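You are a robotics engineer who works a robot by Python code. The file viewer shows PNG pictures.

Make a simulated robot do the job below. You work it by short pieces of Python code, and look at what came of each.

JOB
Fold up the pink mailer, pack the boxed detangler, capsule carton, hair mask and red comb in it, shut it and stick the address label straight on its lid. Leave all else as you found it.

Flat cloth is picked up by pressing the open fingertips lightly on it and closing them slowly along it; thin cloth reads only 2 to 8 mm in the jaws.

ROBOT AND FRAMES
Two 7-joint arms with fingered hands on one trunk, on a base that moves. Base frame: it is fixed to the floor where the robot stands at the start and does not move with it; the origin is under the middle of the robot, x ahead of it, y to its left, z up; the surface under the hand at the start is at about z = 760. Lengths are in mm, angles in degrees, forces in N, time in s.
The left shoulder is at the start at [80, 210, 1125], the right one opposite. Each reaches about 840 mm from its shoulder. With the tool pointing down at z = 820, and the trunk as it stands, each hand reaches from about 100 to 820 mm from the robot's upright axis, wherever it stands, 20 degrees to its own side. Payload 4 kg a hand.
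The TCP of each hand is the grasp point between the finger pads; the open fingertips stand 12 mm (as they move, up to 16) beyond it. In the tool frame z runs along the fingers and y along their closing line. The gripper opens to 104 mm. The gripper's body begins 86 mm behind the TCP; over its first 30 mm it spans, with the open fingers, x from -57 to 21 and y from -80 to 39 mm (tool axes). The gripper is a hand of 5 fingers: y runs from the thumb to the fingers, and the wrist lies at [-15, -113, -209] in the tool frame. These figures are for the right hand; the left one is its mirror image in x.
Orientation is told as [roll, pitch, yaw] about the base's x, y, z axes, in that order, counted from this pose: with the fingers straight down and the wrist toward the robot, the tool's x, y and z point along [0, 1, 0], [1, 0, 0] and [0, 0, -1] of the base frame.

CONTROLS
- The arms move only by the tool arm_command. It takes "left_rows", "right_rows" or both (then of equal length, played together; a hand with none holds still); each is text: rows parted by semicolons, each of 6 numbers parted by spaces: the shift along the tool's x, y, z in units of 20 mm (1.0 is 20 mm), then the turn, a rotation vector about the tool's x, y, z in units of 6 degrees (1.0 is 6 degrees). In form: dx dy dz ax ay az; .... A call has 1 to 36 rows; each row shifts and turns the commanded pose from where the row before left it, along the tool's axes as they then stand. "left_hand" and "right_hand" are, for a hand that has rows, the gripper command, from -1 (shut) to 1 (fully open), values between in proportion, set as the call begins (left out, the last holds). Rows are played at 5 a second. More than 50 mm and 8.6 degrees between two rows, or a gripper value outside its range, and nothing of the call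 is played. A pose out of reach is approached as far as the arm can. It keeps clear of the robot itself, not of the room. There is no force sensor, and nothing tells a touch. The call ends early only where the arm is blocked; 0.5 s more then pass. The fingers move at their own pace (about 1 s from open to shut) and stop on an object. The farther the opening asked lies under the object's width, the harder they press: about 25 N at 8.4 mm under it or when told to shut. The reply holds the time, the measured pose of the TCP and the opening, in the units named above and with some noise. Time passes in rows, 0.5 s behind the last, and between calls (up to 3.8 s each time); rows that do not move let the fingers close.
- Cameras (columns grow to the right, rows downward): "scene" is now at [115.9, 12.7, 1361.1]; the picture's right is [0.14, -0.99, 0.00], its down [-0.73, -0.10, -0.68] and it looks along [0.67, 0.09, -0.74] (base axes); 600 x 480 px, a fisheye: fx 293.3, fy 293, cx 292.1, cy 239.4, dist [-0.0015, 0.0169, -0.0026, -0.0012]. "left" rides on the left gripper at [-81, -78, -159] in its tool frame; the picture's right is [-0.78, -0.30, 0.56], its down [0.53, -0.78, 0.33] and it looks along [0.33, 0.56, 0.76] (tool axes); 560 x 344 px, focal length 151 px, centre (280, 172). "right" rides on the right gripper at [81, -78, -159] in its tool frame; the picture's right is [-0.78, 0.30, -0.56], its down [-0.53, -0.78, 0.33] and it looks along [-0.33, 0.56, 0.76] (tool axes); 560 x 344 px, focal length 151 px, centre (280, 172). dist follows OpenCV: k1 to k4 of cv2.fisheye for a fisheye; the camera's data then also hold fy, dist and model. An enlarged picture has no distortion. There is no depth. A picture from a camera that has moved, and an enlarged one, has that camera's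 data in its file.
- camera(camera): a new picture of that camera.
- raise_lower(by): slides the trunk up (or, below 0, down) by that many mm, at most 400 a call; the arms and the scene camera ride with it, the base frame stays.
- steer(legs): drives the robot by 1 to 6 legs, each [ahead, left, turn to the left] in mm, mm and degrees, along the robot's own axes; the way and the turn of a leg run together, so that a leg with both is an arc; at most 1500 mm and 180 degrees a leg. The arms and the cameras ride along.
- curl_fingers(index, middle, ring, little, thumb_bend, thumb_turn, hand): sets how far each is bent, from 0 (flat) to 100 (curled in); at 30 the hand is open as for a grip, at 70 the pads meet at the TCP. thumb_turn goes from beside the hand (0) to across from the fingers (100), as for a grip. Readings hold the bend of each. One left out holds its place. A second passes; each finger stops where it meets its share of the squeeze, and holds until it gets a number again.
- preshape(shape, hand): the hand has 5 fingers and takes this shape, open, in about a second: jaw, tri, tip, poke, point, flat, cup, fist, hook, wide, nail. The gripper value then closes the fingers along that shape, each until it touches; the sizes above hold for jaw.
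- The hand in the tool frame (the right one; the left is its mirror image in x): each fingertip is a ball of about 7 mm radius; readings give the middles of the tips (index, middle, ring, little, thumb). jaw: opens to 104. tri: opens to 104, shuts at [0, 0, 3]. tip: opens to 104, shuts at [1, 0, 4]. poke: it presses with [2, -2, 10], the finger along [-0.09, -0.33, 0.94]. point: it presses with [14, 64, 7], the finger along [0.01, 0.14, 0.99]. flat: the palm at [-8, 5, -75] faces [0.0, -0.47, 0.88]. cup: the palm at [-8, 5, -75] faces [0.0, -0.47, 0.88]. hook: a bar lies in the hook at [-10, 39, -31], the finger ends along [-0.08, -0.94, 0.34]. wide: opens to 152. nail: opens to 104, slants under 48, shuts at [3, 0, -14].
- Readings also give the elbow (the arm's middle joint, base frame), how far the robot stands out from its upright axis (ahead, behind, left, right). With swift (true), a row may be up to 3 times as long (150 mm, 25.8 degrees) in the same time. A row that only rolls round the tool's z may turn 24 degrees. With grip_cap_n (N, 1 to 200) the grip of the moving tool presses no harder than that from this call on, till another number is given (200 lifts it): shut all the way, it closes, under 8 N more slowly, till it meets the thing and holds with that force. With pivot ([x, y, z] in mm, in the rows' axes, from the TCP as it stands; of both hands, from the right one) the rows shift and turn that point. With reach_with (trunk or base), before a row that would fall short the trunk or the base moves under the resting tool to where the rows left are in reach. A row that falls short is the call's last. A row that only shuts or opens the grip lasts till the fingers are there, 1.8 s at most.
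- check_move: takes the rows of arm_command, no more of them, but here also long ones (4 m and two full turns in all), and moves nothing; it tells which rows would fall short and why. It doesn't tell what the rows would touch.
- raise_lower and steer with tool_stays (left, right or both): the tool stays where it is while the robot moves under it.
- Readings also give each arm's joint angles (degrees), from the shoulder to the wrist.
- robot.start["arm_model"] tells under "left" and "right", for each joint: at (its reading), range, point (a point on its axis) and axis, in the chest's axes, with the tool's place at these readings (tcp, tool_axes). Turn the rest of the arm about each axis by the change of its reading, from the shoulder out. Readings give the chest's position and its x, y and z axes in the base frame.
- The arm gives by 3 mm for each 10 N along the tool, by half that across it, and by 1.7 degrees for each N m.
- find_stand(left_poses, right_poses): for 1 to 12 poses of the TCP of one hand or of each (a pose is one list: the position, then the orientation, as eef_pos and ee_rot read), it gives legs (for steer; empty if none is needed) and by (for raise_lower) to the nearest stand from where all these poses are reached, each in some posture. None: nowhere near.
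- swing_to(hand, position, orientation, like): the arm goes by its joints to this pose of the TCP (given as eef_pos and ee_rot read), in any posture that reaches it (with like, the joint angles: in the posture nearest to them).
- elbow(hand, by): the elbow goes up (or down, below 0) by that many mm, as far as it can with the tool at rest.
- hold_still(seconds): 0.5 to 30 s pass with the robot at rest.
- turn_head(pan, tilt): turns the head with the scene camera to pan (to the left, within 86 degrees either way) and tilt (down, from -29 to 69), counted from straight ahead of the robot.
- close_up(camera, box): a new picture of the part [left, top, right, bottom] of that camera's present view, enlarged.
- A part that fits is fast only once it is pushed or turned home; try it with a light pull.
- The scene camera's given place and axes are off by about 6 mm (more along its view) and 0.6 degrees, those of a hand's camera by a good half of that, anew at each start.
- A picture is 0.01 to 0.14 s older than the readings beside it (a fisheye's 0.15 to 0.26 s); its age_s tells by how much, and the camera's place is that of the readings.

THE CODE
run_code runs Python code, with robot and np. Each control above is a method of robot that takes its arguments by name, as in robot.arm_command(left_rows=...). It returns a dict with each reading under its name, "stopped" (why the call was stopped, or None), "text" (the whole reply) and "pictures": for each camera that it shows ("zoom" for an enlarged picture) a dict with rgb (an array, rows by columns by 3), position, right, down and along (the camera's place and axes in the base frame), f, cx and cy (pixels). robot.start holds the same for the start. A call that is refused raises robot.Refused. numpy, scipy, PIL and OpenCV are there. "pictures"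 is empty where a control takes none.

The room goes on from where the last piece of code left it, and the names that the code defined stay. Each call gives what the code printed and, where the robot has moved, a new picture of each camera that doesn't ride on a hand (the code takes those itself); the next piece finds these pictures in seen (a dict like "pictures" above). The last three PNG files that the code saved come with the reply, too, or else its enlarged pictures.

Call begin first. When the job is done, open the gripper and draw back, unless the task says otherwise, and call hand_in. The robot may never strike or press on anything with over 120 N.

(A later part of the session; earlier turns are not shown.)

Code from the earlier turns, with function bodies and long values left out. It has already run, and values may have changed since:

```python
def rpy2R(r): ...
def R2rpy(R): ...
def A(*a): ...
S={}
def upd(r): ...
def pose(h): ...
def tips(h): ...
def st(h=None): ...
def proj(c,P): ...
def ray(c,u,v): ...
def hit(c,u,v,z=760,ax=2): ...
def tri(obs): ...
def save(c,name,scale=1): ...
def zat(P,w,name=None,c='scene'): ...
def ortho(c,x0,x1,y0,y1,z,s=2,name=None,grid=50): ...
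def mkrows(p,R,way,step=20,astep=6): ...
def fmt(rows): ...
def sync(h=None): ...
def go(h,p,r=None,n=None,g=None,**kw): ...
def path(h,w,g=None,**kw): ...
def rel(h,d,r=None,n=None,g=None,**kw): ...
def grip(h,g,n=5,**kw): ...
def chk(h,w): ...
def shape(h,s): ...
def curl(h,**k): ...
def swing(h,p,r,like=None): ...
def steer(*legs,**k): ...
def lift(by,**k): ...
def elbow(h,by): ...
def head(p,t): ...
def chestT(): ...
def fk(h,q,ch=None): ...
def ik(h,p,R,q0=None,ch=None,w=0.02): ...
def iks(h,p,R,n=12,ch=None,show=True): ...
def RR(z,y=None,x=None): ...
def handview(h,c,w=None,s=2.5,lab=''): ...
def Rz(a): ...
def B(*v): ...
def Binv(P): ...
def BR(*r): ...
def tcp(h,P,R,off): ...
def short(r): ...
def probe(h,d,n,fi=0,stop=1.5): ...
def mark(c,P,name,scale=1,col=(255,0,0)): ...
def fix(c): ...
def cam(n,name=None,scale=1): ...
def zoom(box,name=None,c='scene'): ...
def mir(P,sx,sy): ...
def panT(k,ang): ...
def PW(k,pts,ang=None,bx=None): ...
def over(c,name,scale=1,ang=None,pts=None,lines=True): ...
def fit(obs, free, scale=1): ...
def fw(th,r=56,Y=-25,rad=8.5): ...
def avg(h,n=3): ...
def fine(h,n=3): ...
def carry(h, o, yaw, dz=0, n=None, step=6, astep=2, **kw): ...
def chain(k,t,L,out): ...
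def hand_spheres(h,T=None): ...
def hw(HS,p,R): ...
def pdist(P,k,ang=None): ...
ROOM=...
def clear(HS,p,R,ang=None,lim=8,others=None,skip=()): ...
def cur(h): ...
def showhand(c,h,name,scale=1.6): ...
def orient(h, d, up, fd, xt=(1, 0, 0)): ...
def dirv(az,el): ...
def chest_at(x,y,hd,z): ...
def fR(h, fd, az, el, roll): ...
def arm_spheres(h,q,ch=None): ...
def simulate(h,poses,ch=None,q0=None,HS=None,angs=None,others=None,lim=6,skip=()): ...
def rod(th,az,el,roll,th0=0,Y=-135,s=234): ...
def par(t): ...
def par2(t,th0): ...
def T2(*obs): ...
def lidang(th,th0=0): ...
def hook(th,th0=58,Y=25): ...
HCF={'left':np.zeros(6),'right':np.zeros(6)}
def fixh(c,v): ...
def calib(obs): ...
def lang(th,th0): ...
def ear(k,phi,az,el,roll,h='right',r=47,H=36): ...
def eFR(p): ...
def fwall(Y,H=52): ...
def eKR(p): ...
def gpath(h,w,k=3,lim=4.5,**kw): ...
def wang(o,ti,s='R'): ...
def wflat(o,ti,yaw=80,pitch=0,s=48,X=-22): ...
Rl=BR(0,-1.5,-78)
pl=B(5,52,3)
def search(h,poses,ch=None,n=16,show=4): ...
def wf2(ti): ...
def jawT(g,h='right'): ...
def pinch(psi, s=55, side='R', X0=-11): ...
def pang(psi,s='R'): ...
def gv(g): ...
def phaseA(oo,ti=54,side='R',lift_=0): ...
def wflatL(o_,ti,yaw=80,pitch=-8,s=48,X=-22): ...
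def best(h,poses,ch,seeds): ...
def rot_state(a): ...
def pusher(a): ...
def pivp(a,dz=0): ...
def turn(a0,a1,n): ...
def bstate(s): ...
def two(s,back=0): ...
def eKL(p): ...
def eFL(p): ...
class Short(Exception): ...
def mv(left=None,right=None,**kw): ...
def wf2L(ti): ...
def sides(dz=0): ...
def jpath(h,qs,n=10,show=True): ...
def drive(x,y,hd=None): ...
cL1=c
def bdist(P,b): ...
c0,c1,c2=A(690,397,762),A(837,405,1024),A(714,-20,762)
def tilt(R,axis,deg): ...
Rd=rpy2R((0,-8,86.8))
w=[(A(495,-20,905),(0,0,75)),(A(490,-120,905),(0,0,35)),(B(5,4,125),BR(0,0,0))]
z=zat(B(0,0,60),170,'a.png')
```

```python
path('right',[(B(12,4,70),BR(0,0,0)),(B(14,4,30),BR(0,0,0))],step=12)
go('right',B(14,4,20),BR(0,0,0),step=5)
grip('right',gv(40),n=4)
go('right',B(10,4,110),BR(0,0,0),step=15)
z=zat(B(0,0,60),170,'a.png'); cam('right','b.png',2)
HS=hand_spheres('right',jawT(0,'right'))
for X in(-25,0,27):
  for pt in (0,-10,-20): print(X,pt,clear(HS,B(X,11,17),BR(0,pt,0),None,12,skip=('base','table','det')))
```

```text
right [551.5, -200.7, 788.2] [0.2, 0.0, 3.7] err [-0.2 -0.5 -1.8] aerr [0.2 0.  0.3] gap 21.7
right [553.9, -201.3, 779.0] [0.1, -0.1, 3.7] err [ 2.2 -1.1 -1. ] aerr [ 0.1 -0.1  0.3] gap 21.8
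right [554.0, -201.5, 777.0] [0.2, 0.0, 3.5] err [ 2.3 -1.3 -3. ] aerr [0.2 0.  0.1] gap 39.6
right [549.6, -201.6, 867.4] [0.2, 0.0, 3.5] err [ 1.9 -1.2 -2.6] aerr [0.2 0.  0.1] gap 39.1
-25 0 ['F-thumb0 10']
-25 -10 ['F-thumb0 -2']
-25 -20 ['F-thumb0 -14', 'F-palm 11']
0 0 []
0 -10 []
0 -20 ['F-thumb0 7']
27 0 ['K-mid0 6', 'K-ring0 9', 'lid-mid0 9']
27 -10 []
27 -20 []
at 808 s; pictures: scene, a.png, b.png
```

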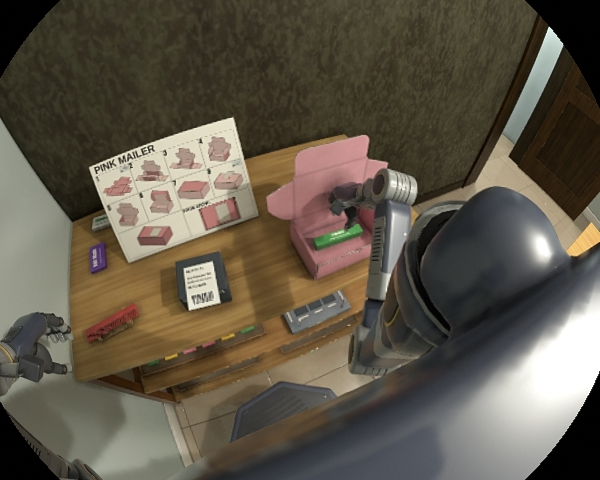

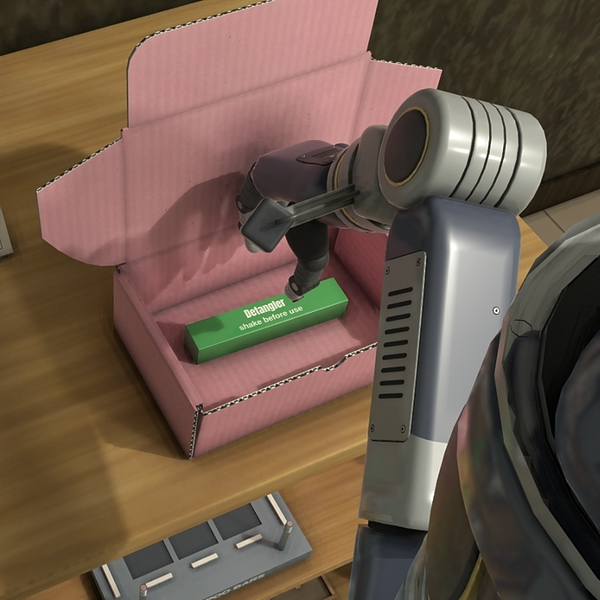

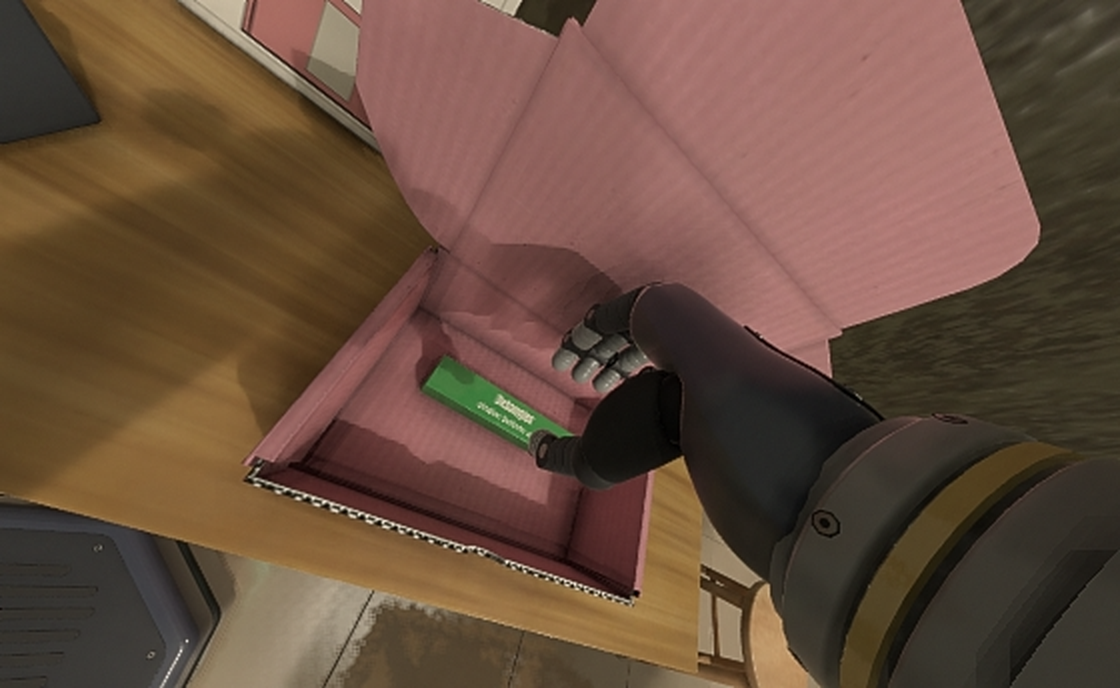

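```python
print([Binv(hit(z,*uv,789)).round(0)[:2] for uv in [(184,326),(198,350),(348,300),(334,279)]])
grip('right',gv(2),n=4)
path('right',[(B(-20,11,100),BR(0,0,0))]); fine('right')
path('right',[(B(-24,11,50),BR(0,0,0)),(B(-24,11,17),BR(0,0,0))],step=12)
path('right',[(B(0,11,17),BR(0,-12,0)),(B(22,11,17),BR(0,-18,0))],step=5)
z=zat(B(0,0,60),170,'a.png')
path('right',[(B(8,11,25),BR(0,-12,0)),(B(0,11,120),BR(0,-5,0))],step=15)
z=zat(B(0,0,60),170,'b.png'); over(z,'b.png')
```

```text
[array([33., 71.]), array([ 6., 71.]), array([ -0., -73.]), array([ 25., -74.])]
right [549.7, -201.5, 867.0] [0.2, 0.0, 3.5] err [ 2.  -1.1 -3. ] aerr [0.2 0.  0.1] gap 0.2
right [521.9, -195.7, 859.3] [0.1, -0.1, 3.5] err [ 4.5 -0.5 -0.7] aerr [ 0.1 -0.1  0.1] gap 0.2
right [514.8, -196.0, 858.9] [0.1, 0.1, 3.2] err [-2.6 -0.8 -1.1] aerr [ 0.1  0.1 -0.2] gap 0.2
right [511.5, -196.3, 775.4] [0.2, 0.1, 3.2] err [-1.9 -0.9 -1.6] aerr [ 0.2  0.1 -0.2] gap 0.2
right [556.5, -193.4, 774.4] [0.0, -18.2, 3.2] err [-2.8 -0.7 -2.6] aerr [ 0.  -0.2 -0.2] gap 0.2
right [535.0, -195.0, 880.7] [-0.1, -5.2, 3.1] err [-2.3 -1.   0.7] aerr [-0.1 -0.2 -0.3] gap 0.2
at 819 s; pictures: scene, a.png, b.png
```

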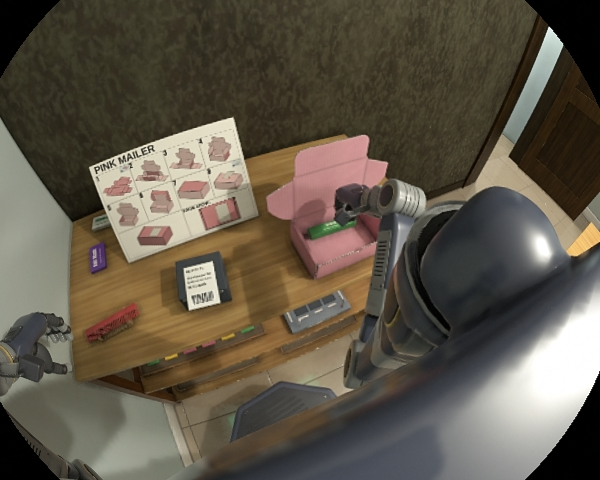

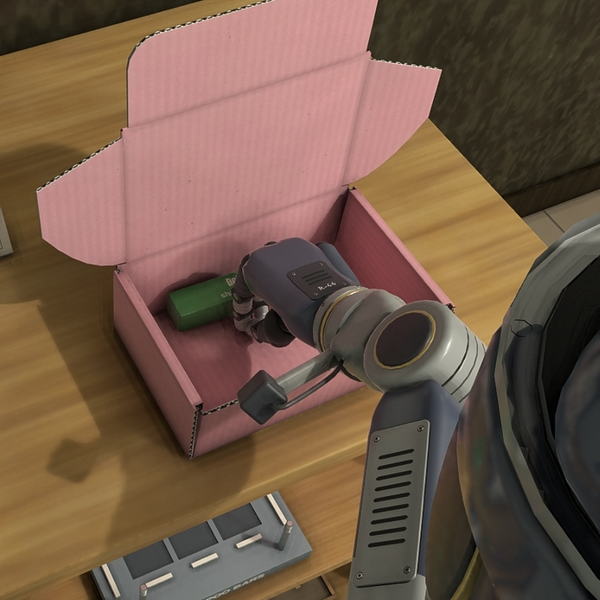

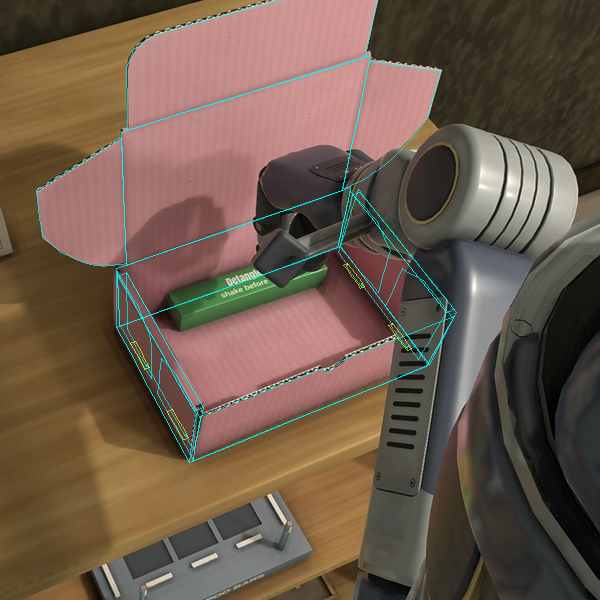

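```python
print([Binv(hit(z,*uv,789)).round(0)[:2] for uv in [(168,294),(181,315),(327,268)]])
ROOM['det']=(B(54,0,15.5),A(14,72,13.5),3.4)
ROOM['wallL']=(A(631,622,1000)+Rz(3.2)@A(0,100,0),A(1000,100,1000),3.2)
ROOM['wallB']=(A(955,638,1000)+Rz(3.2)@A(110,-500,0),A(100,1000,1000),3.2)
ROOM['mask']=(A(742,507,767),A(50,28,7),7.2)
ROOM['carton']=(A(890,495,768.5),A(25,39,8.5),-1.5)
ROOM['comb']=(A(503,457,771),A(24,89,11),13)
Rc=tilt(rpy2R((0,0,-1.5)),(1,0,0),-9); print(R2rpy(Rc),Rc[:,2])
HS=hand_spheres('left',jawT(68,'left'))
W=[(A(700,500,880),Rc),(A(890,502,850),Rc),(A(890,502,776),Rc)]
for bx,by,hd,cz in [(57,104,0,1100),(100,150,0,1100),(100,200,0,1100),(100,200,-10,1100),(100,220,-15,1100),(100,220,-15,1000)]:
    print(bx,by,hd,cz); simulate('left',W,chest_at(bx,by,hd,cz),q0=A(S['left_joint angles']),HS=HS,lim=40,skip=('table','carton','mask'))
r=robot.find_stand(left_poses=[[*map(float,p),*map(float,R2rpy(R))] for p,R in W]);print(r['text'])
print(hit(cL1,585/2,875/2,150),hit(cL1,585/2,875/2,250))
```

```text
[array([69., 68.]), array([44., 68.]), array([ 38., -75.])]
[-8.99696638 -0.23462555 -1.48154079] [ 0.         -0.15643447 -0.98768834]
57 104 0 1100
0 e0 mg38 [43, 64, -34, 56, 49, -77, -10] elb [320. 500. 956.] wr [ 587.  551. 1084.] ['wallL-wrist 17'] ['wallL-fore 17']
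1 e63 mg2 [21, 82, -30, 4, 53, -42, -25] elb [ 407.  425. 1043.] wr [ 695.  511. 1038.] ['card-cam 27', 'wallL-wrist 26', 'wallB-mid0 19', 'wallB-ring0 23', 'wallB-lit1 26', 'wallB-idx0 30'] []
2 e72 mg2 [20, 76, -29, 4, 54, -35, -29] elb [ 400.  421. 1009.] wr [686. 505. 970.] ['card-cam 20', 'wallL-wrist 26', 'cardB-cam 23', 'wallB-mid0 19', 'wallB-ring0 23', 'wallB-lit1 26', 'wallB-idx0 30'] []
100 150 0 1100
0 e0 mg32 [46, 56, -36, 75, 45, -83, -1] elb [336. 539. 919.] wr [ 587.  551. 1084.] ['wallL-wrist 17'] ['wallL-upper 8', 'wallL-fore 15']
1 e23 mg2 [19, 83, -30, 4, 52, -50, -23] elb [ 455.  462. 1048.] wr [ 746.  539. 1048.] ['card-cam 27', 'wallL-wrist 26', 'wallB-mid0 19', 'wallB-ring0 23', 'wallB-lit1 26', 'wallB-idx0 30'] []
2 e31 mg2 [18, 76, -29, 4, 53, -42, -26] elb [ 447.  458. 1012.] wr [736. 533. 975.] ['card-cam 20', 'wallL-wrist 26', 'cardB-cam 23', 'wallB-mid0 19', 'wallB-ring0 23', 'wallB-lit1 26', 'wallB-idx0 30'] []
100 200 0 1100
0 e0 mg31 [42, 54, -38, 80, 42, -84, 6] elb [342. 575. 912.] wr [ 587.  550. 1084.] ['wallL-wrist 17'] ['wallL-upper -28', 'wallL-fore -14']
1 e14 mg2 [14, 83, -31, 4, 50, -50, -18] elb [ 462.  492. 1049.] wr [ 758.  546. 1050.] ['card-cam 27', 'wallL-wrist 26', 'wallB-mid0 19', 'wallB-ring0 23', 'wallB-lit1 26', 'wallB-idx0 30'] []
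2 e22 mg2 [14, 76, -30, 4, 50, -42, -21] elb [ 454.  488. 1013.] wr [747. 541. 976.] ['card-cam 20', 'wallL-wrist 26', 'cardB-cam 23', 'wallB-mid0 19', 'wallB-ring0 23', 'wallB-lit1 26', 'wallB-idx0 30'] []
100 200 -10 1100
0 e0 mg26 [56, 49, -35, 87, 42, -89, 3] elb [354. 558. 894.] wr [ 587.  550. 1084.] ['wallL-wrist 17'] ['wallL-upper -10', 'wallL-fore 1']
1 e0 mg14 [30, 78, -30, 16, 47, -58, -15] elb [ 482.  500. 1024.] wr [ 777.  553. 1054.] ['card-cam 27', 'wallL-wrist 26', 'wallB-mid0 19', 'wallB-ring0 23', 'wallB-lit1 26', 'wallB-idx0 30'] []
2 e1 mg2 [27, 76, -28, 4, 50, -48, -24] elb [ 485.  484. 1014.] wr [776. 552. 980.] ['card-cam 20', 'wallL-wrist 26', 'cardB-cam 23', 'wallB-mid0 19', 'wallB-ring0 23', 'wallB-lit1 26', 'wallB-idx0 30'] []
100 220 -15 1100
0 e0 mg24 [62, 47, -35, 92, 40, -91, 4] elb [363. 560. 883.] wr [ 587.  550. 1084.] ['wallL-wrist 17'] ['wallL-upper -11', 'wallL-fore -1']
1 e0 mg27 [38, 73, -31, 29, 44, -63, -9] elb [484. 520. 995.] wr [ 777.  553. 1054.] ['card-cam 27', 'wallL-wrist 26', 'wallB-mid0 19', 'wallB-ring0 23', 'wallB-lit1 26', 'wallB-idx0 30'] []
2 e0 mg20 [36, 68, -30, 22, 46, -53, -15] elb [480. 509. 974.] wr [777. 553. 980.] ['card-cam 20', 'wallL-wrist 26', 'cardB-cam 23', 'wallB-mid0 19', 'wallB-ring0 23', 'wallB-lit1 26', 'wallB-idx0 30'] []
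100 220 -15 1000
0 e0 mg13 [58, 62, -29, 90, 46, -102, 10] elb [410. 583. 843.] wr [ 587.  550. 1084.] ['wallL-wrist 17'] ['wallL-upper -32', 'wallL-fore -17']
1 e0 mg27 [38, 83, -30, 29, 45, -72, -6] elb [498. 524. 946.] wr [ 777.  553. 1054.] ['card-cam 27', 'wallL-wrist 26', 'wallB-mid0 19', 'wallB-ring0 23', 'wallB-lit1 26', 'wallB-idx0 30'] []
2 e0 mg28 [38, 75, -31, 30, 44, -65, -8] elb [487. 522. 905.] wr [777. 553. 980.] ['card-cam 20', 'wallL-wrist 26', 'cardB-cam 23', 'wallB-mid0 19', 'wallB-ring0 23', 'wallB-lit1 26', 'wallB-idx0 30'] []
legs: [[75.0, 150.0, 0.0], [0.0, 0.0, -60.0]]
by: -200.0
[292.88063617 221.43118353 150.        ] [282.88795733 216.11759632 250.        ]
at 819 s; pictures: scene
```

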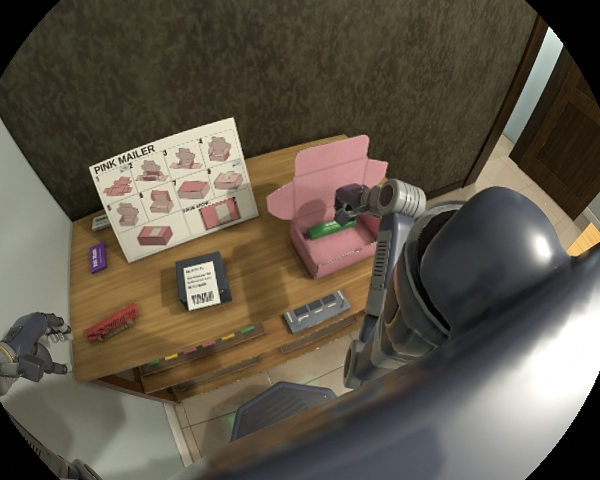

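```python
W=[(A(560,330,900),(0,0,-10)),(A(700,470,860),Rc),(A(800,502,840),Rc),(A(890,502,830),Rc),(A(890,502,776),Rc),(A(780,490,840),Rc),(A(560,330,900),(0,0,-10)),(A(500,0,900),(0,0,-10)),(B(-5,-40,130),BR(0,0,0)),(B(-5,-40,20),BR(0,0,0))]
for bx,by,hd,cz in [(85,170,-30,1100),(90,190,-35,1100),(90,190,-35,1150)]:
    print(bx,by,hd,cz); simulate('left',W,chest_at(bx,by,hd,cz),q0=A(S['left_joint angles']),HS=HS,lim=20,skip=('table','carton','base'))
```

```text
85 170 -30 1100
0 e0 mg2 [86, 35, -46, 133, 38, -113, 12] elb [335. 453. 846.] wr [ 451.  364. 1109.] [] []
1 e0 mg20 [87, 44, -36, 91, 45, -90, -5] elb [356. 485. 875.] wr [ 587.  521. 1064.] [] []
2 e0 mg31 [76, 57, -34, 61, 47, -76, -12] elb [418. 493. 923.] wr [ 687.  553. 1044.] [] []
3 e0 mg23 [61, 72, -31, 25, 51, -62, -22] elb [492. 466. 994.] wr [ 777.  553. 1034.] ['wallB-mid0 19'] []
4 e0 mg16 [59, 70, -30, 18, 52, -56, -27] elb [492. 456. 982.] wr [777. 553. 980.] ['wallB-mid0 19'] []
5 e0 mg30 [77, 53, -32, 69, 44, -79, -10] elb [406. 486. 906.] wr [ 667.  541. 1044.] [] []
6 e0 mg2 [86, 35, -46, 133, 38, -113, 12] elb [335. 453. 846.] wr [ 451.  364. 1109.] [] []
7 e0 mg2 [20, 77, -79, 111, 43, -113, 96] elb [ 546.  279. 1029.] wr [ 391.   34. 1109.] [] []
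8 e0 mg23 [-30, 87, -78, 27, 41, -92, 88] elb [ 424.   63. 1081.] wr [ 421. -237. 1099.] [] []
9 e0 mg18 [-33, 77, -80, 20, 39, -81, 93] elb [ 405.   60. 1031.] wr [ 421. -237.  989.] ['F-thumb1 14', 'K-mid0 19', 'det-mid1 -11', 'det-ring2 -8', 'det-idx1 -7', 'det-litT -0'] []
90 190 -35 1100
0 e0 mg2 [96, 36, -50, 137, 40, -113, 15] elb [340. 468. 849.] wr [ 451.  364. 1109.] [] []
1 e0 mg10 [97, 44, -41, 95, 47, -90, -3] elb [355. 496. 874.] wr [ 587.  521. 1064.] [] []
2 e0 mg22 [85, 55, -38, 67, 49, -77, -9] elb [418. 507. 918.] wr [ 687.  553. 1044.] [] []
3 e0 mg33 [70, 69, -36, 35, 52, -65, -17] elb [490. 484. 976.] wr [ 777.  553. 1034.] ['wallB-mid0 19'] []
4 e0 mg28 [69, 65, -35, 30, 53, -58, -22] elb [487. 474. 960.] wr [777. 553. 980.] ['wallB-mid0 19'] []
5 e0 mg21 [86, 52, -38, 74, 47, -80, -8] elb [405. 500. 902.] wr [ 667.  541. 1044.] [] []
6 e0 mg2 [96, 36, -50, 137, 40, -113, 15] elb [340. 468. 849.] wr [ 451.  364. 1109.] [] []
7 e0 mg2 [22, 80, -81, 111, 47, -113, 101] elb [ 565.  271. 1045.] wr [ 391.   34. 1109.] [] []
8 e0 mg22 [-26, 88, -81, 28, 44, -93, 90] elb [ 434.   63. 1086.] wr [ 421. -237. 1099.] [] []
9 e0 mg18 [-30, 78, -83, 20, 42, -82, 94] elb [ 415.   60. 1034.] wr [ 421. -237.  989.] ['F-thumb1 14', 'K-mid0 19', 'det-mid1 -11', 'det-ring2 -8', 'det-idx1 -7', 'det-litT -0'] []
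90 190 -35 1150
0 e0 mg7 [82, 11, -34, 136, 20, -108, -9] elb [294. 354. 853.] wr [ 451.  365. 1109.] [] []
1 e0 mg23 [84, 32, -21, 93, 35, -90, -15] elb [362. 429. 886.] wr [ 587.  521. 1064.] [] []
2 e0 mg31 [76, 47, -20, 64, 37, -76, -19] elb [425. 456. 932.] wr [ 687.  553. 1044.] [] []
3 e0 mg28 [65, 64, -18, 30, 39, -62, -25] elb [ 496.  452. 1000.] wr [ 777.  553. 1034.] ['wallB-mid0 19'] []
4 e0 mg20 [63, 62, -17, 22, 41, -54, -31] elb [497. 444. 995.] wr [777. 553. 980.] ['wallB-mid0 19'] []
5 e0 mg32 [75, 42, -18, 71, 34, -79, -18] elb [413. 443. 916.] wr [ 667.  541. 1044.] [] []
6 e0 mg6 [74, 10, -25, 136, 19, -109, -11] elb [296. 345. 852.] wr [ 451.  365. 1109.] [] []
7 e0 mg2 [-27, 27, -6, 111, -31, -113, 40] elb [330. 212. 874.] wr [ 391.   34. 1109.] [] []
8 e0 mg24 [-39, 72, -5, 26, -32, -90, 77] elb [ 352.   49. 1038.] wr [ 421. -237. 1099.] [] []
9 e0 mg6 [-40, 70, -5, 8, -33, -74, 88] elb [ 348.   52. 1030.] wr [ 421. -237.  989.] ['F-thumb1 14', 'K-mid0 19', 'det-mid1 -11', 'det-ring2 -8', 'det-idx1 -7', 'det-litT -0'] []
at 819 s; pictures: none, as the robot has not moved
```

```python
def body(p,r):
    b=S['robot x, y, heading'];return A(b[0],b[1],0)+Rz(b[2])@A(p),Rz(b[2])@rpy2R(r)
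pr,Rr=body((340,-290,1030),(0,-35,10)); print(pr)
w=[(B(-40,11,170),BR(0,-15,0)),(pr,Rr)]
chk('right',w); path('right',w,step=30)
pl,Rl=body((370,220,1030),(0,-35,-10)); chk('left',[(pl,Rl)]); go('left',pl,Rl,step=30)
st()
```

```text
[ 460.93637698  -88.42391333 1030.        ]
every row is in reach
right fingertips at the last pose, as now bent (base frame): [[460.0, -80.0, 1028.0], [465.0, -97.0, 1028.0], [473.0, -112.0, 1031.0], [474.0, -128.0, 1043.0], [456.0, -89.0, 1026.0]]
right [458.3, -89.6, 1030.1] [-0.4, -35.0, 25.0] err [-2.6 -1.2  0.1] aerr [-0.3 -0.1 -0.1] gap 0.2
left hand would fall short: row 1 (row 1: the arm would meet the robot's body; short by 12.0 mm and 21.0 degrees; the last pose is in reach with the trunk moved by 50.0 mm; with reach_with the robot looks for a place from which the rows are in reach)
left fingertips at the last pose, as now bent (base frame): [[383.0, 407.0, 1043.0], [381.0, 424.0, 1043.0], [378.0, 441.0, 1047.0], [372.0, 455.0, 1058.0], [337.0, 409.0, 1013.0]]
  >> left hand out of reach, approached as far as the arm can: row 3 (row 3: the arm would meet the robot's body; short by 2.0 mm and 3.0 degrees)
left [350.1, 417.8, 1026.1] [0.7, -14.9, 1.4] err [-8.7  5.7 -3.9] aerr [-0.5 20.1 -3.2] gap 40.3
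Traceback (most recent call last):
  File "code137", line 6, in <module>
    pl,Rl=body((370,220,1030),(0,-35,-10)); chk('left',[(pl,Rl)]); go('left',pl,Rl,step=30)
                                                                   ~~^^^^^^^^^^^^^^^^^^^^^^
  File "code95", line 9, in mv
    raise Short('move fell short')
Short: move fell short
at 823 s; pictures: scene
```

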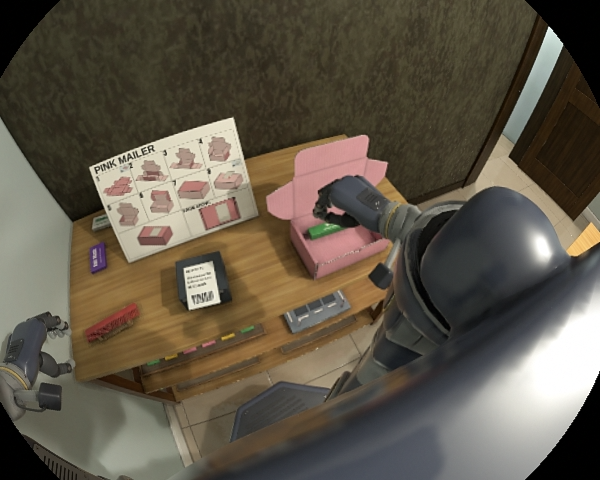

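```python
steer([0,0,-48]); drive(86,185); lift(-70)
c=head(60,42); save(c,'a.png',2)
```

```text
left [485.7, 94.3, 1024.5] [0.6, -14.6, -46.6] gap 40.3 q [74.7, 16.8, -49.1, 144.4, 39.5, -101.6, -7.3] elb [286.2, 295.8, 926.5]
right [182.4, -325.6, 1029.1] [-0.2, -34.9, -23.1] gap 0.2 q [64.2, -10.2, 3.5, 141.0, 69.0, -92.4, -47.7] elb [19.9, -42.2, 922.7]
t 824.9 stopped None base [57.9, 102.7, -33.0] chest [57.2, 102.8, 1215.9]
left [516.0, 179.6, 1026.6] [0.5, -14.7, -46.6] gap 40.3 q [74.8, 16.7, -49.0, 144.4, 39.6, -101.6, -7.4] elb [314.2, 378.6, 921.9]
right [212.9, -239.7, 1029.4] [-0.3, -34.9, -23.0] gap 0.2 q [64.1, -10.2, 3.5, 141.1, 68.9, -92.4, -47.7] elb [47.7, 40.9, 927.1]
t 826.6 stopped None base [88.1, 189.2, -33.5] chest [87.2, 187.7, 1214.9]
left [516.1, 181.4, 956.2] [0.5, -14.7, -46.6] gap 40.3 q [74.7, 16.9, -48.9, 144.5, 39.7, -101.7, -7.2] elb [316.4, 381.9, 854.3]
right [212.8, -239.9, 959.0] [-0.2, -35.0, -23.1] gap 0.2 q [64.3, -10.3, 3.4, 141.3, 68.9, -92.4, -47.7] elb [46.9, 43.5, 856.4]
t 828.0 stopped None base [88.1, 189.1, -33.5] chest [87.2, 187.2, 1145.9]
at 830 s; pictures: scene, a.png
```

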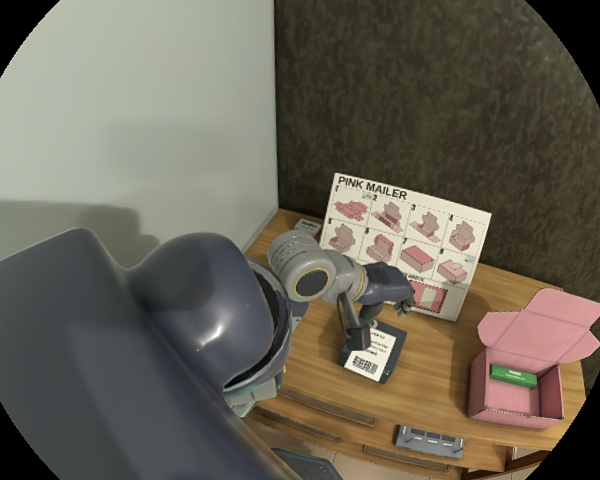

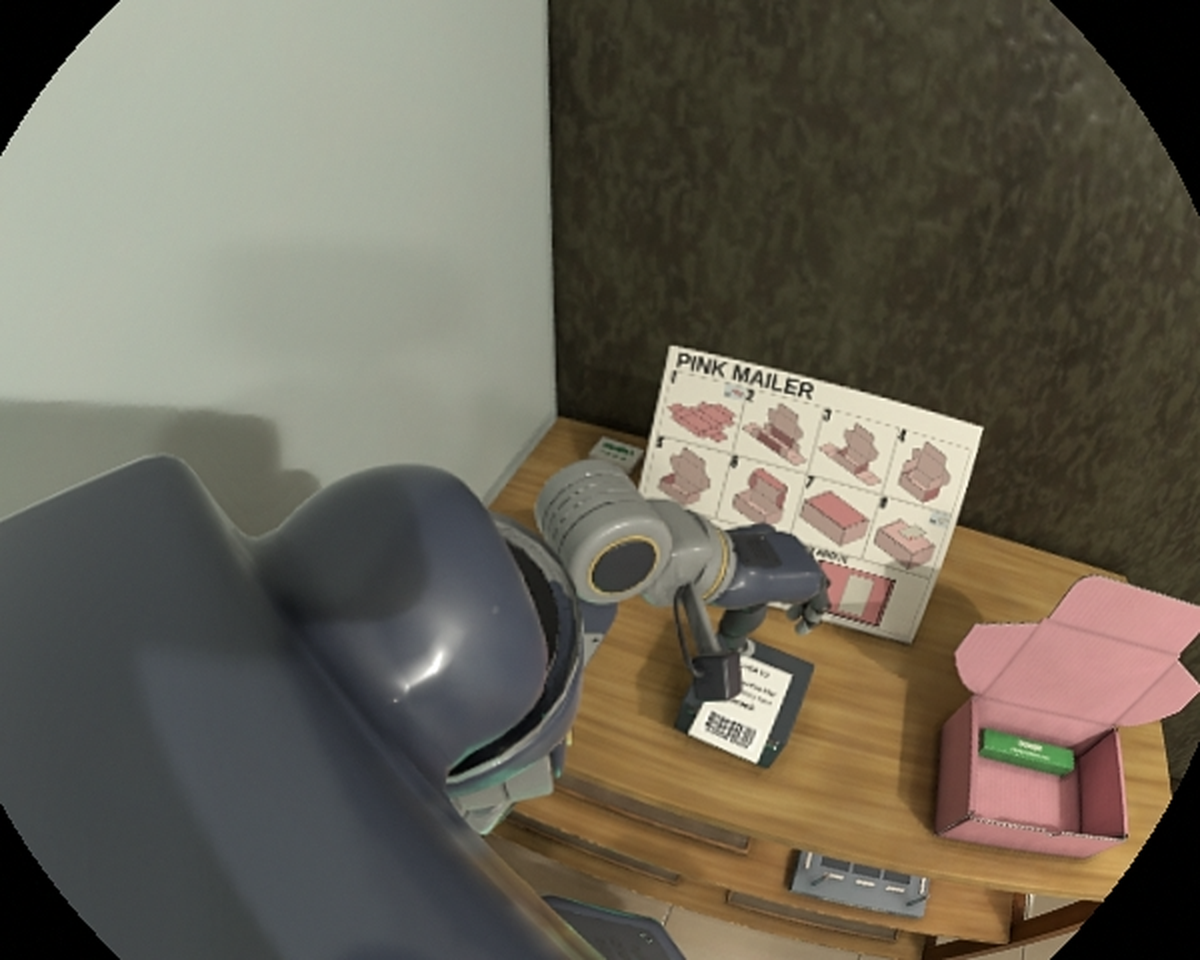

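```python
w=[(A(590,330,900),(0,-8,-20)),(A(660,450,870),(-4,-4,-8))]
simulate('left',w+[(A(740,495,850),Rc)],q0=A(S['left_joint angles']),HS=HS,lim=40)
chk('left',w)
path('left',w[:1],g=gv(68),step=25); st('left')
path('left',w[1:],step=25); st('left')
cl=fixh(cam('left','a.png',2),HCF['left'])
```

```text
0 e0 mg17 [90, 13, -39, 130, 32, -98, -18] elb [284. 369. 850.] wr [ 462.  393. 1092.] [] []
1 e0 mg15 [92, 27, -31, 105, 38, -91, -19] elb [322. 428. 872.] wr [ 538.  497. 1069.] [] []
2 e0 mg24 [83, 41, -28, 80, 39, -82, -14] elb [376. 466. 908.] wr [ 627.  546. 1054.] ['wallL-wrist 24'] []
every row is in reach
left fingertips at the last pose, as now bent (base frame): [[686.0, 439.0, 868.0], [688.0, 456.0, 867.0], [690.0, 473.0, 870.0], [694.0, 487.0, 881.0], [632.0, 453.0, 865.0]]
left [589.6, 330.8, 898.7] [-0.2, -8.0, -20.1] err [-0.4  0.8 -1.3] aerr [-0.2  0.1 -0.1] gap 65.6
left [589.6, 330.8, 898.7] [-0.2, -8.0, -20.1] gap 65.6 q [88.1, 11.9, -36.3, 130.5, 32.6, -98.4, -19.5] elb [283.9, 366.2, 847.1]
t 832.3 stopped None base [88.1, 189.1, -33.5] chest [87.2, 187.2, 1145.9]
left [658.7, 449.3, 868.0] [-4.2, -4.2, -8.2] err [-1.3 -0.7 -2. ] aerr [-0.2 -0.2 -0.2] gap 65.6
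left [658.7, 449.3, 868.0] [-4.2, -4.2, -8.2] gap 65.6 q [88.9, 25.5, -27.1, 106.0, 36.8, -92.0, -20.7] elb [324.5, 417.6, 866.5]
t 834.3 stopped None base [88.1, 189.1, -33.5] chest [87.5, 187.7, 1146.0]
at 834 s; pictures: scene, a.png
```

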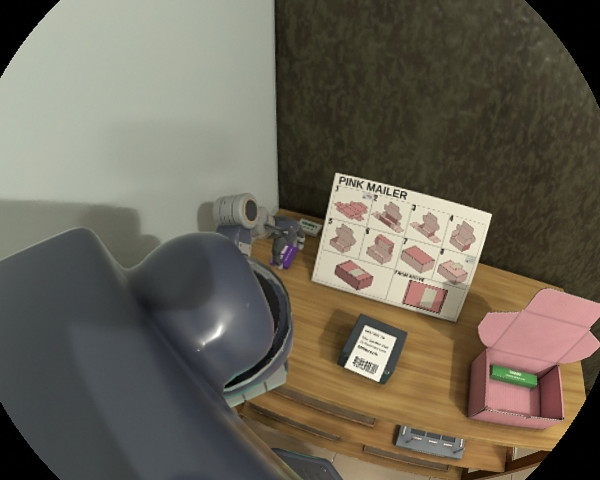

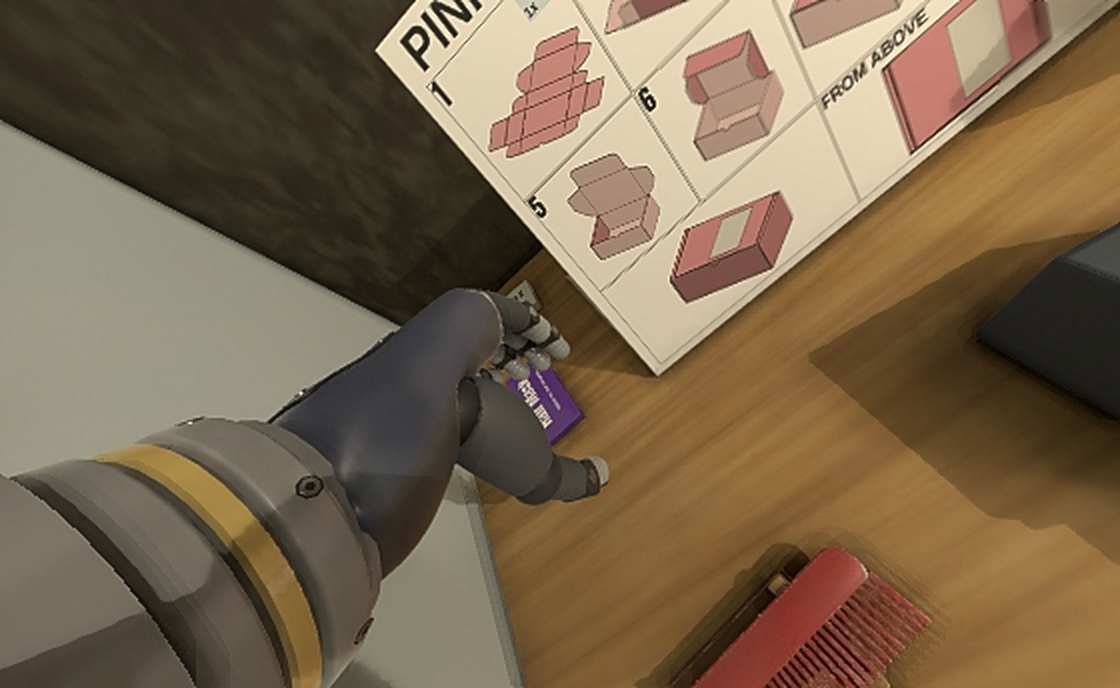

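```python
print(proj(cl,[c0,c1])*2)
w=[(A(740,497,850),Rc),(A(800,500,835),Rc)]
chk('left',w+[(A(890,502,830),Rc),(A(890,502,776),Rc)])
path('left',w,step=20); fine('left'); st('left')
cl2=fixh(cam('left','a.png',2),HCF['left'])
z=zat(A(780,500,880),130,'b.png')
```

```text
[[656.80636677 373.85176958]
 [375.67718924  44.67406282]]
every row is in reach
left fingertips at the last pose, as now bent (base frame): [[930.0, 494.0, 773.0], [931.0, 510.0, 771.0], [931.0, 528.0, 772.0], [931.0, 543.0, 782.0], [848.0, 502.0, 773.0]]
left [801.0, 500.9, 832.8] [-8.9, -0.1, -1.7] err [ 1.   0.9 -2.2] aerr [ 0.1  0.1 -0.2] gap 65.5
left [799.0, 498.2, 836.4] [-8.9, -0.2, -1.7] err [-1.  -1.8  1.4] aerr [ 0.1  0.  -0.2] gap 65.5
left [799.0, 498.2, 836.4] [-8.9, -0.2, -1.7] gap 65.5 q [75.3, 47.6, -25.1, 64.5, 38.6, -75.3, -16.3] elb [416.9, 468.9, 932.0]
t 838.9 stopped None base [88.1, 189.1, -33.5] chest [88.3, 188.6, 1146.0]
at 839 s; pictures: scene, a.png, b.png
```

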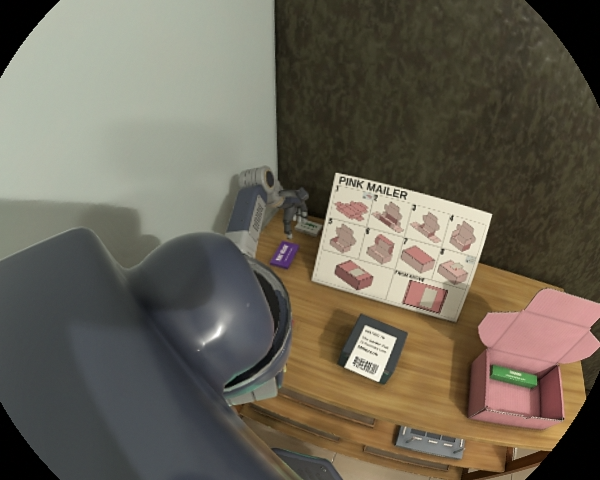

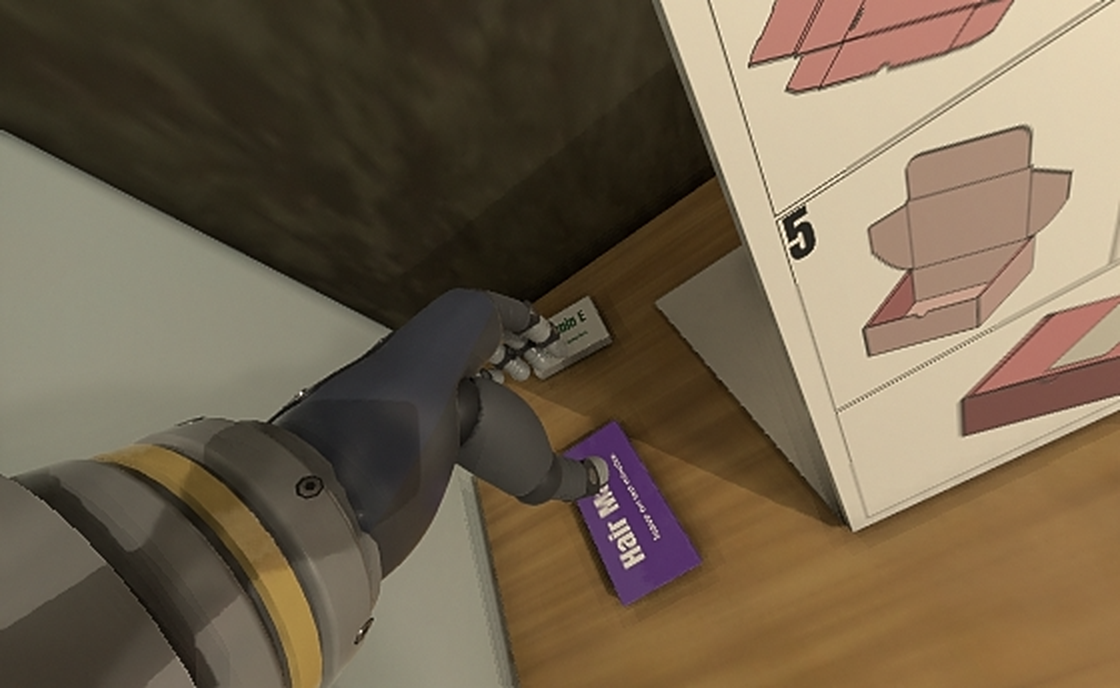

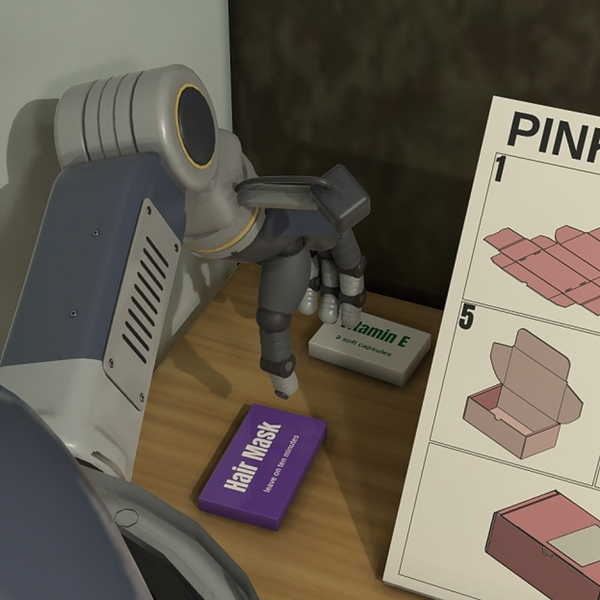

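```python
print([hit(cl2,u/2-.5,v/2-.5,777).round(1) for u,v in [(592,296),(611,340)]],[hit(z,*uv,777).round(1) for uv in [(308,341),(404,373),(431,333)]])
go('left',A(889,500,828),Rc,step=15); fine('left'); st('left')
cl3=fixh(cam('left','a.png',2),HCF['left'])
z=zat(A(850,500,860),110,'b.png'); print(tips('left').round(1))
```

```text
[array([911.7, 456.8, 777. ]), array([858.4, 460.9, 777. ])] [array([864.8, 535.1, 777. ]), array([863.4, 456.7, 777. ]), array([914.9, 456.7, 777. ])]
left [885.9, 497.9, 828.3] [-9.2, -0.5, -1.2] err [-3.1 -2.1  0.3] aerr [-0.2 -0.3  0.3] gap 65.5
left [890.3, 499.3, 828.2] [-8.8, -0.3, -1.6] err [ 1.3 -0.7  0.2] aerr [ 0.2 -0.1 -0.1] gap 65.5
left [890.3, 499.3, 828.2] [-8.8, -0.3, -1.6] gap 65.5 q [63.4, 64.2, -22.3, 31.0, 41.9, -61.3, -22.7] elb [490.1, 458.3, 997.1]
t 843.1 stopped None base [88.1, 189.1, -33.5] chest [88.7, 188.6, 1146.0]
[[931.3 491.1 824.8]
 [931.9 508.3 823.6]
 [932.  525.8 823.5]
 [931.8 541.2 833.9]
 [848.4 499.6 825. ]]
at 843 s; pictures: scene, a.png, b.png
```

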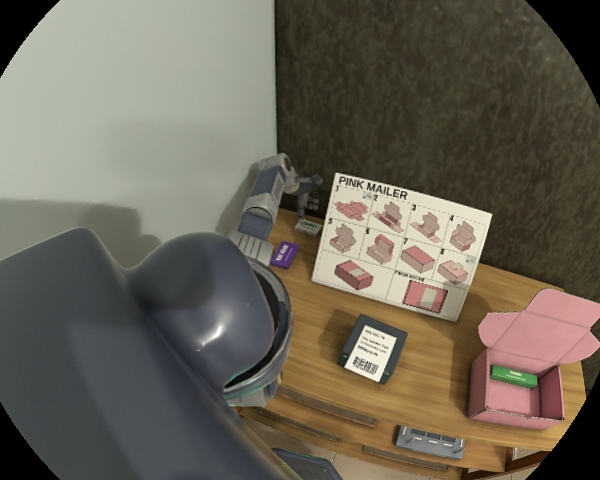

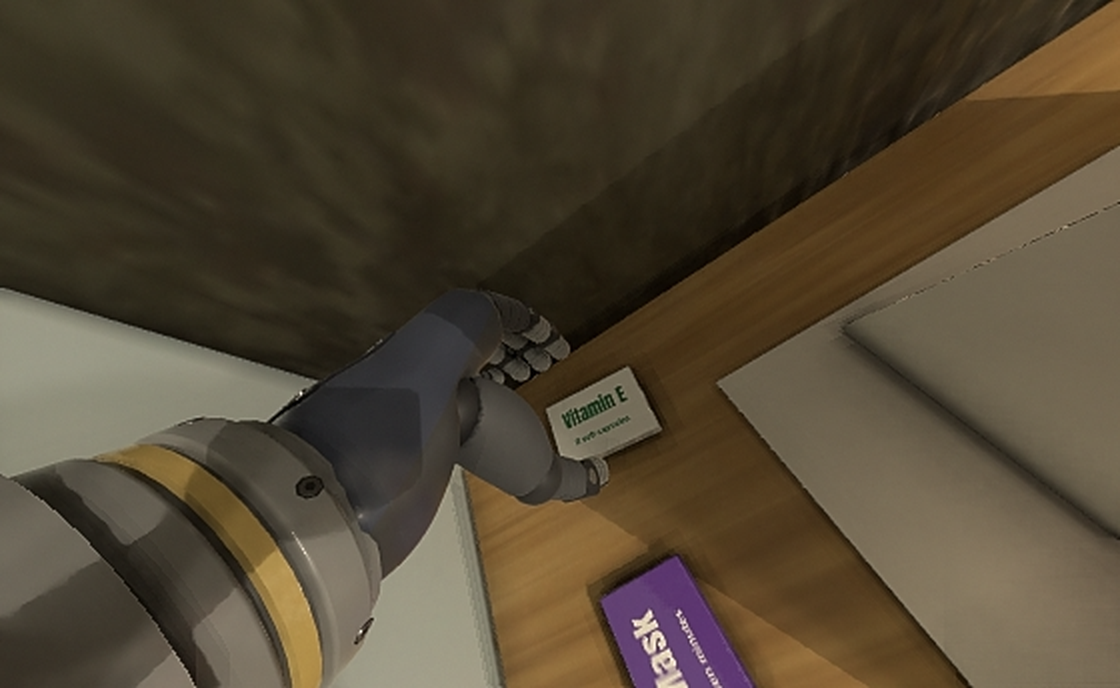

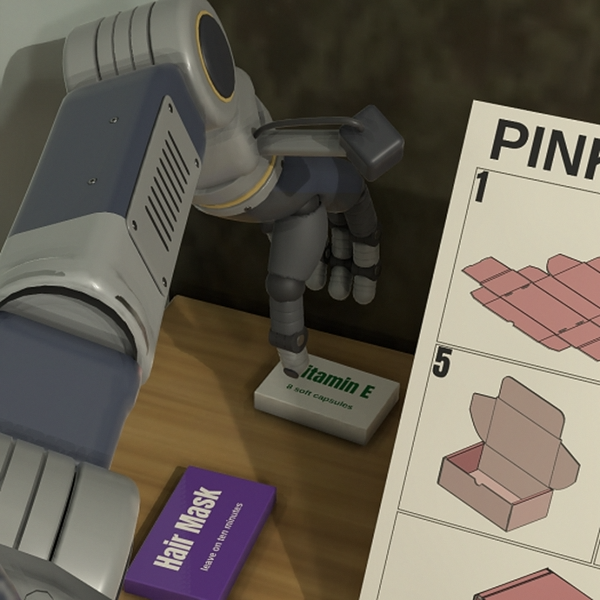

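```python
print([hit(cl3,u/2-.5,v/2-.5,777).round(1) for u,v in [(629,367),(662,428),(546,407)]])
go('left',A(887.5,499,790),Rc,step=12); go('left',A(887.5,499,774),Rc,step=6); print(tips('left').round(1))
cam('left','a.png',2)
grip('left',-1,n=7,grip_cap_n=10); print(tips('left').round(1))
cam('left','b.png',2);z=zat(A(880,500,800),80,'c.png')
```

```text
[array([917. , 458.6, 777. ]), array([865.2, 459. , 777. ]), array([921.4, 535. , 777. ])]
left [888.3, 499.1, 790.3] [-8.8, -0.3, -1.6] err [0.8 0.1 0.3] aerr [ 0.2 -0.1 -0.1] gap 65.5
left [890.1, 497.5, 776.3] [-8.8, -0.3, -1.6] err [ 2.6 -1.5  2.3] aerr [ 0.2 -0.1 -0.1] gap 65.5
[[931.1 489.3 772.9]
 [931.7 506.5 771.7]
 [931.8 524.  771.6]
 [931.6 539.4 782. ]
 [848.2 497.8 773.1]]
left [890.1, 497.6, 776.3] [-8.8, -0.3, -1.6] err [ 2.6 -1.4  2.3] aerr [ 0.2 -0.1 -0.1] gap 47.3
[[920.9 489.7 773.7]
 [921.  506.5 771. ]
 [921.8 522.8 771.4]
 [929.3 539.8 781.7]
 [858.4 498.2 773.1]]
at 849 s; pictures: scene, a.png, b.png, c.png
```

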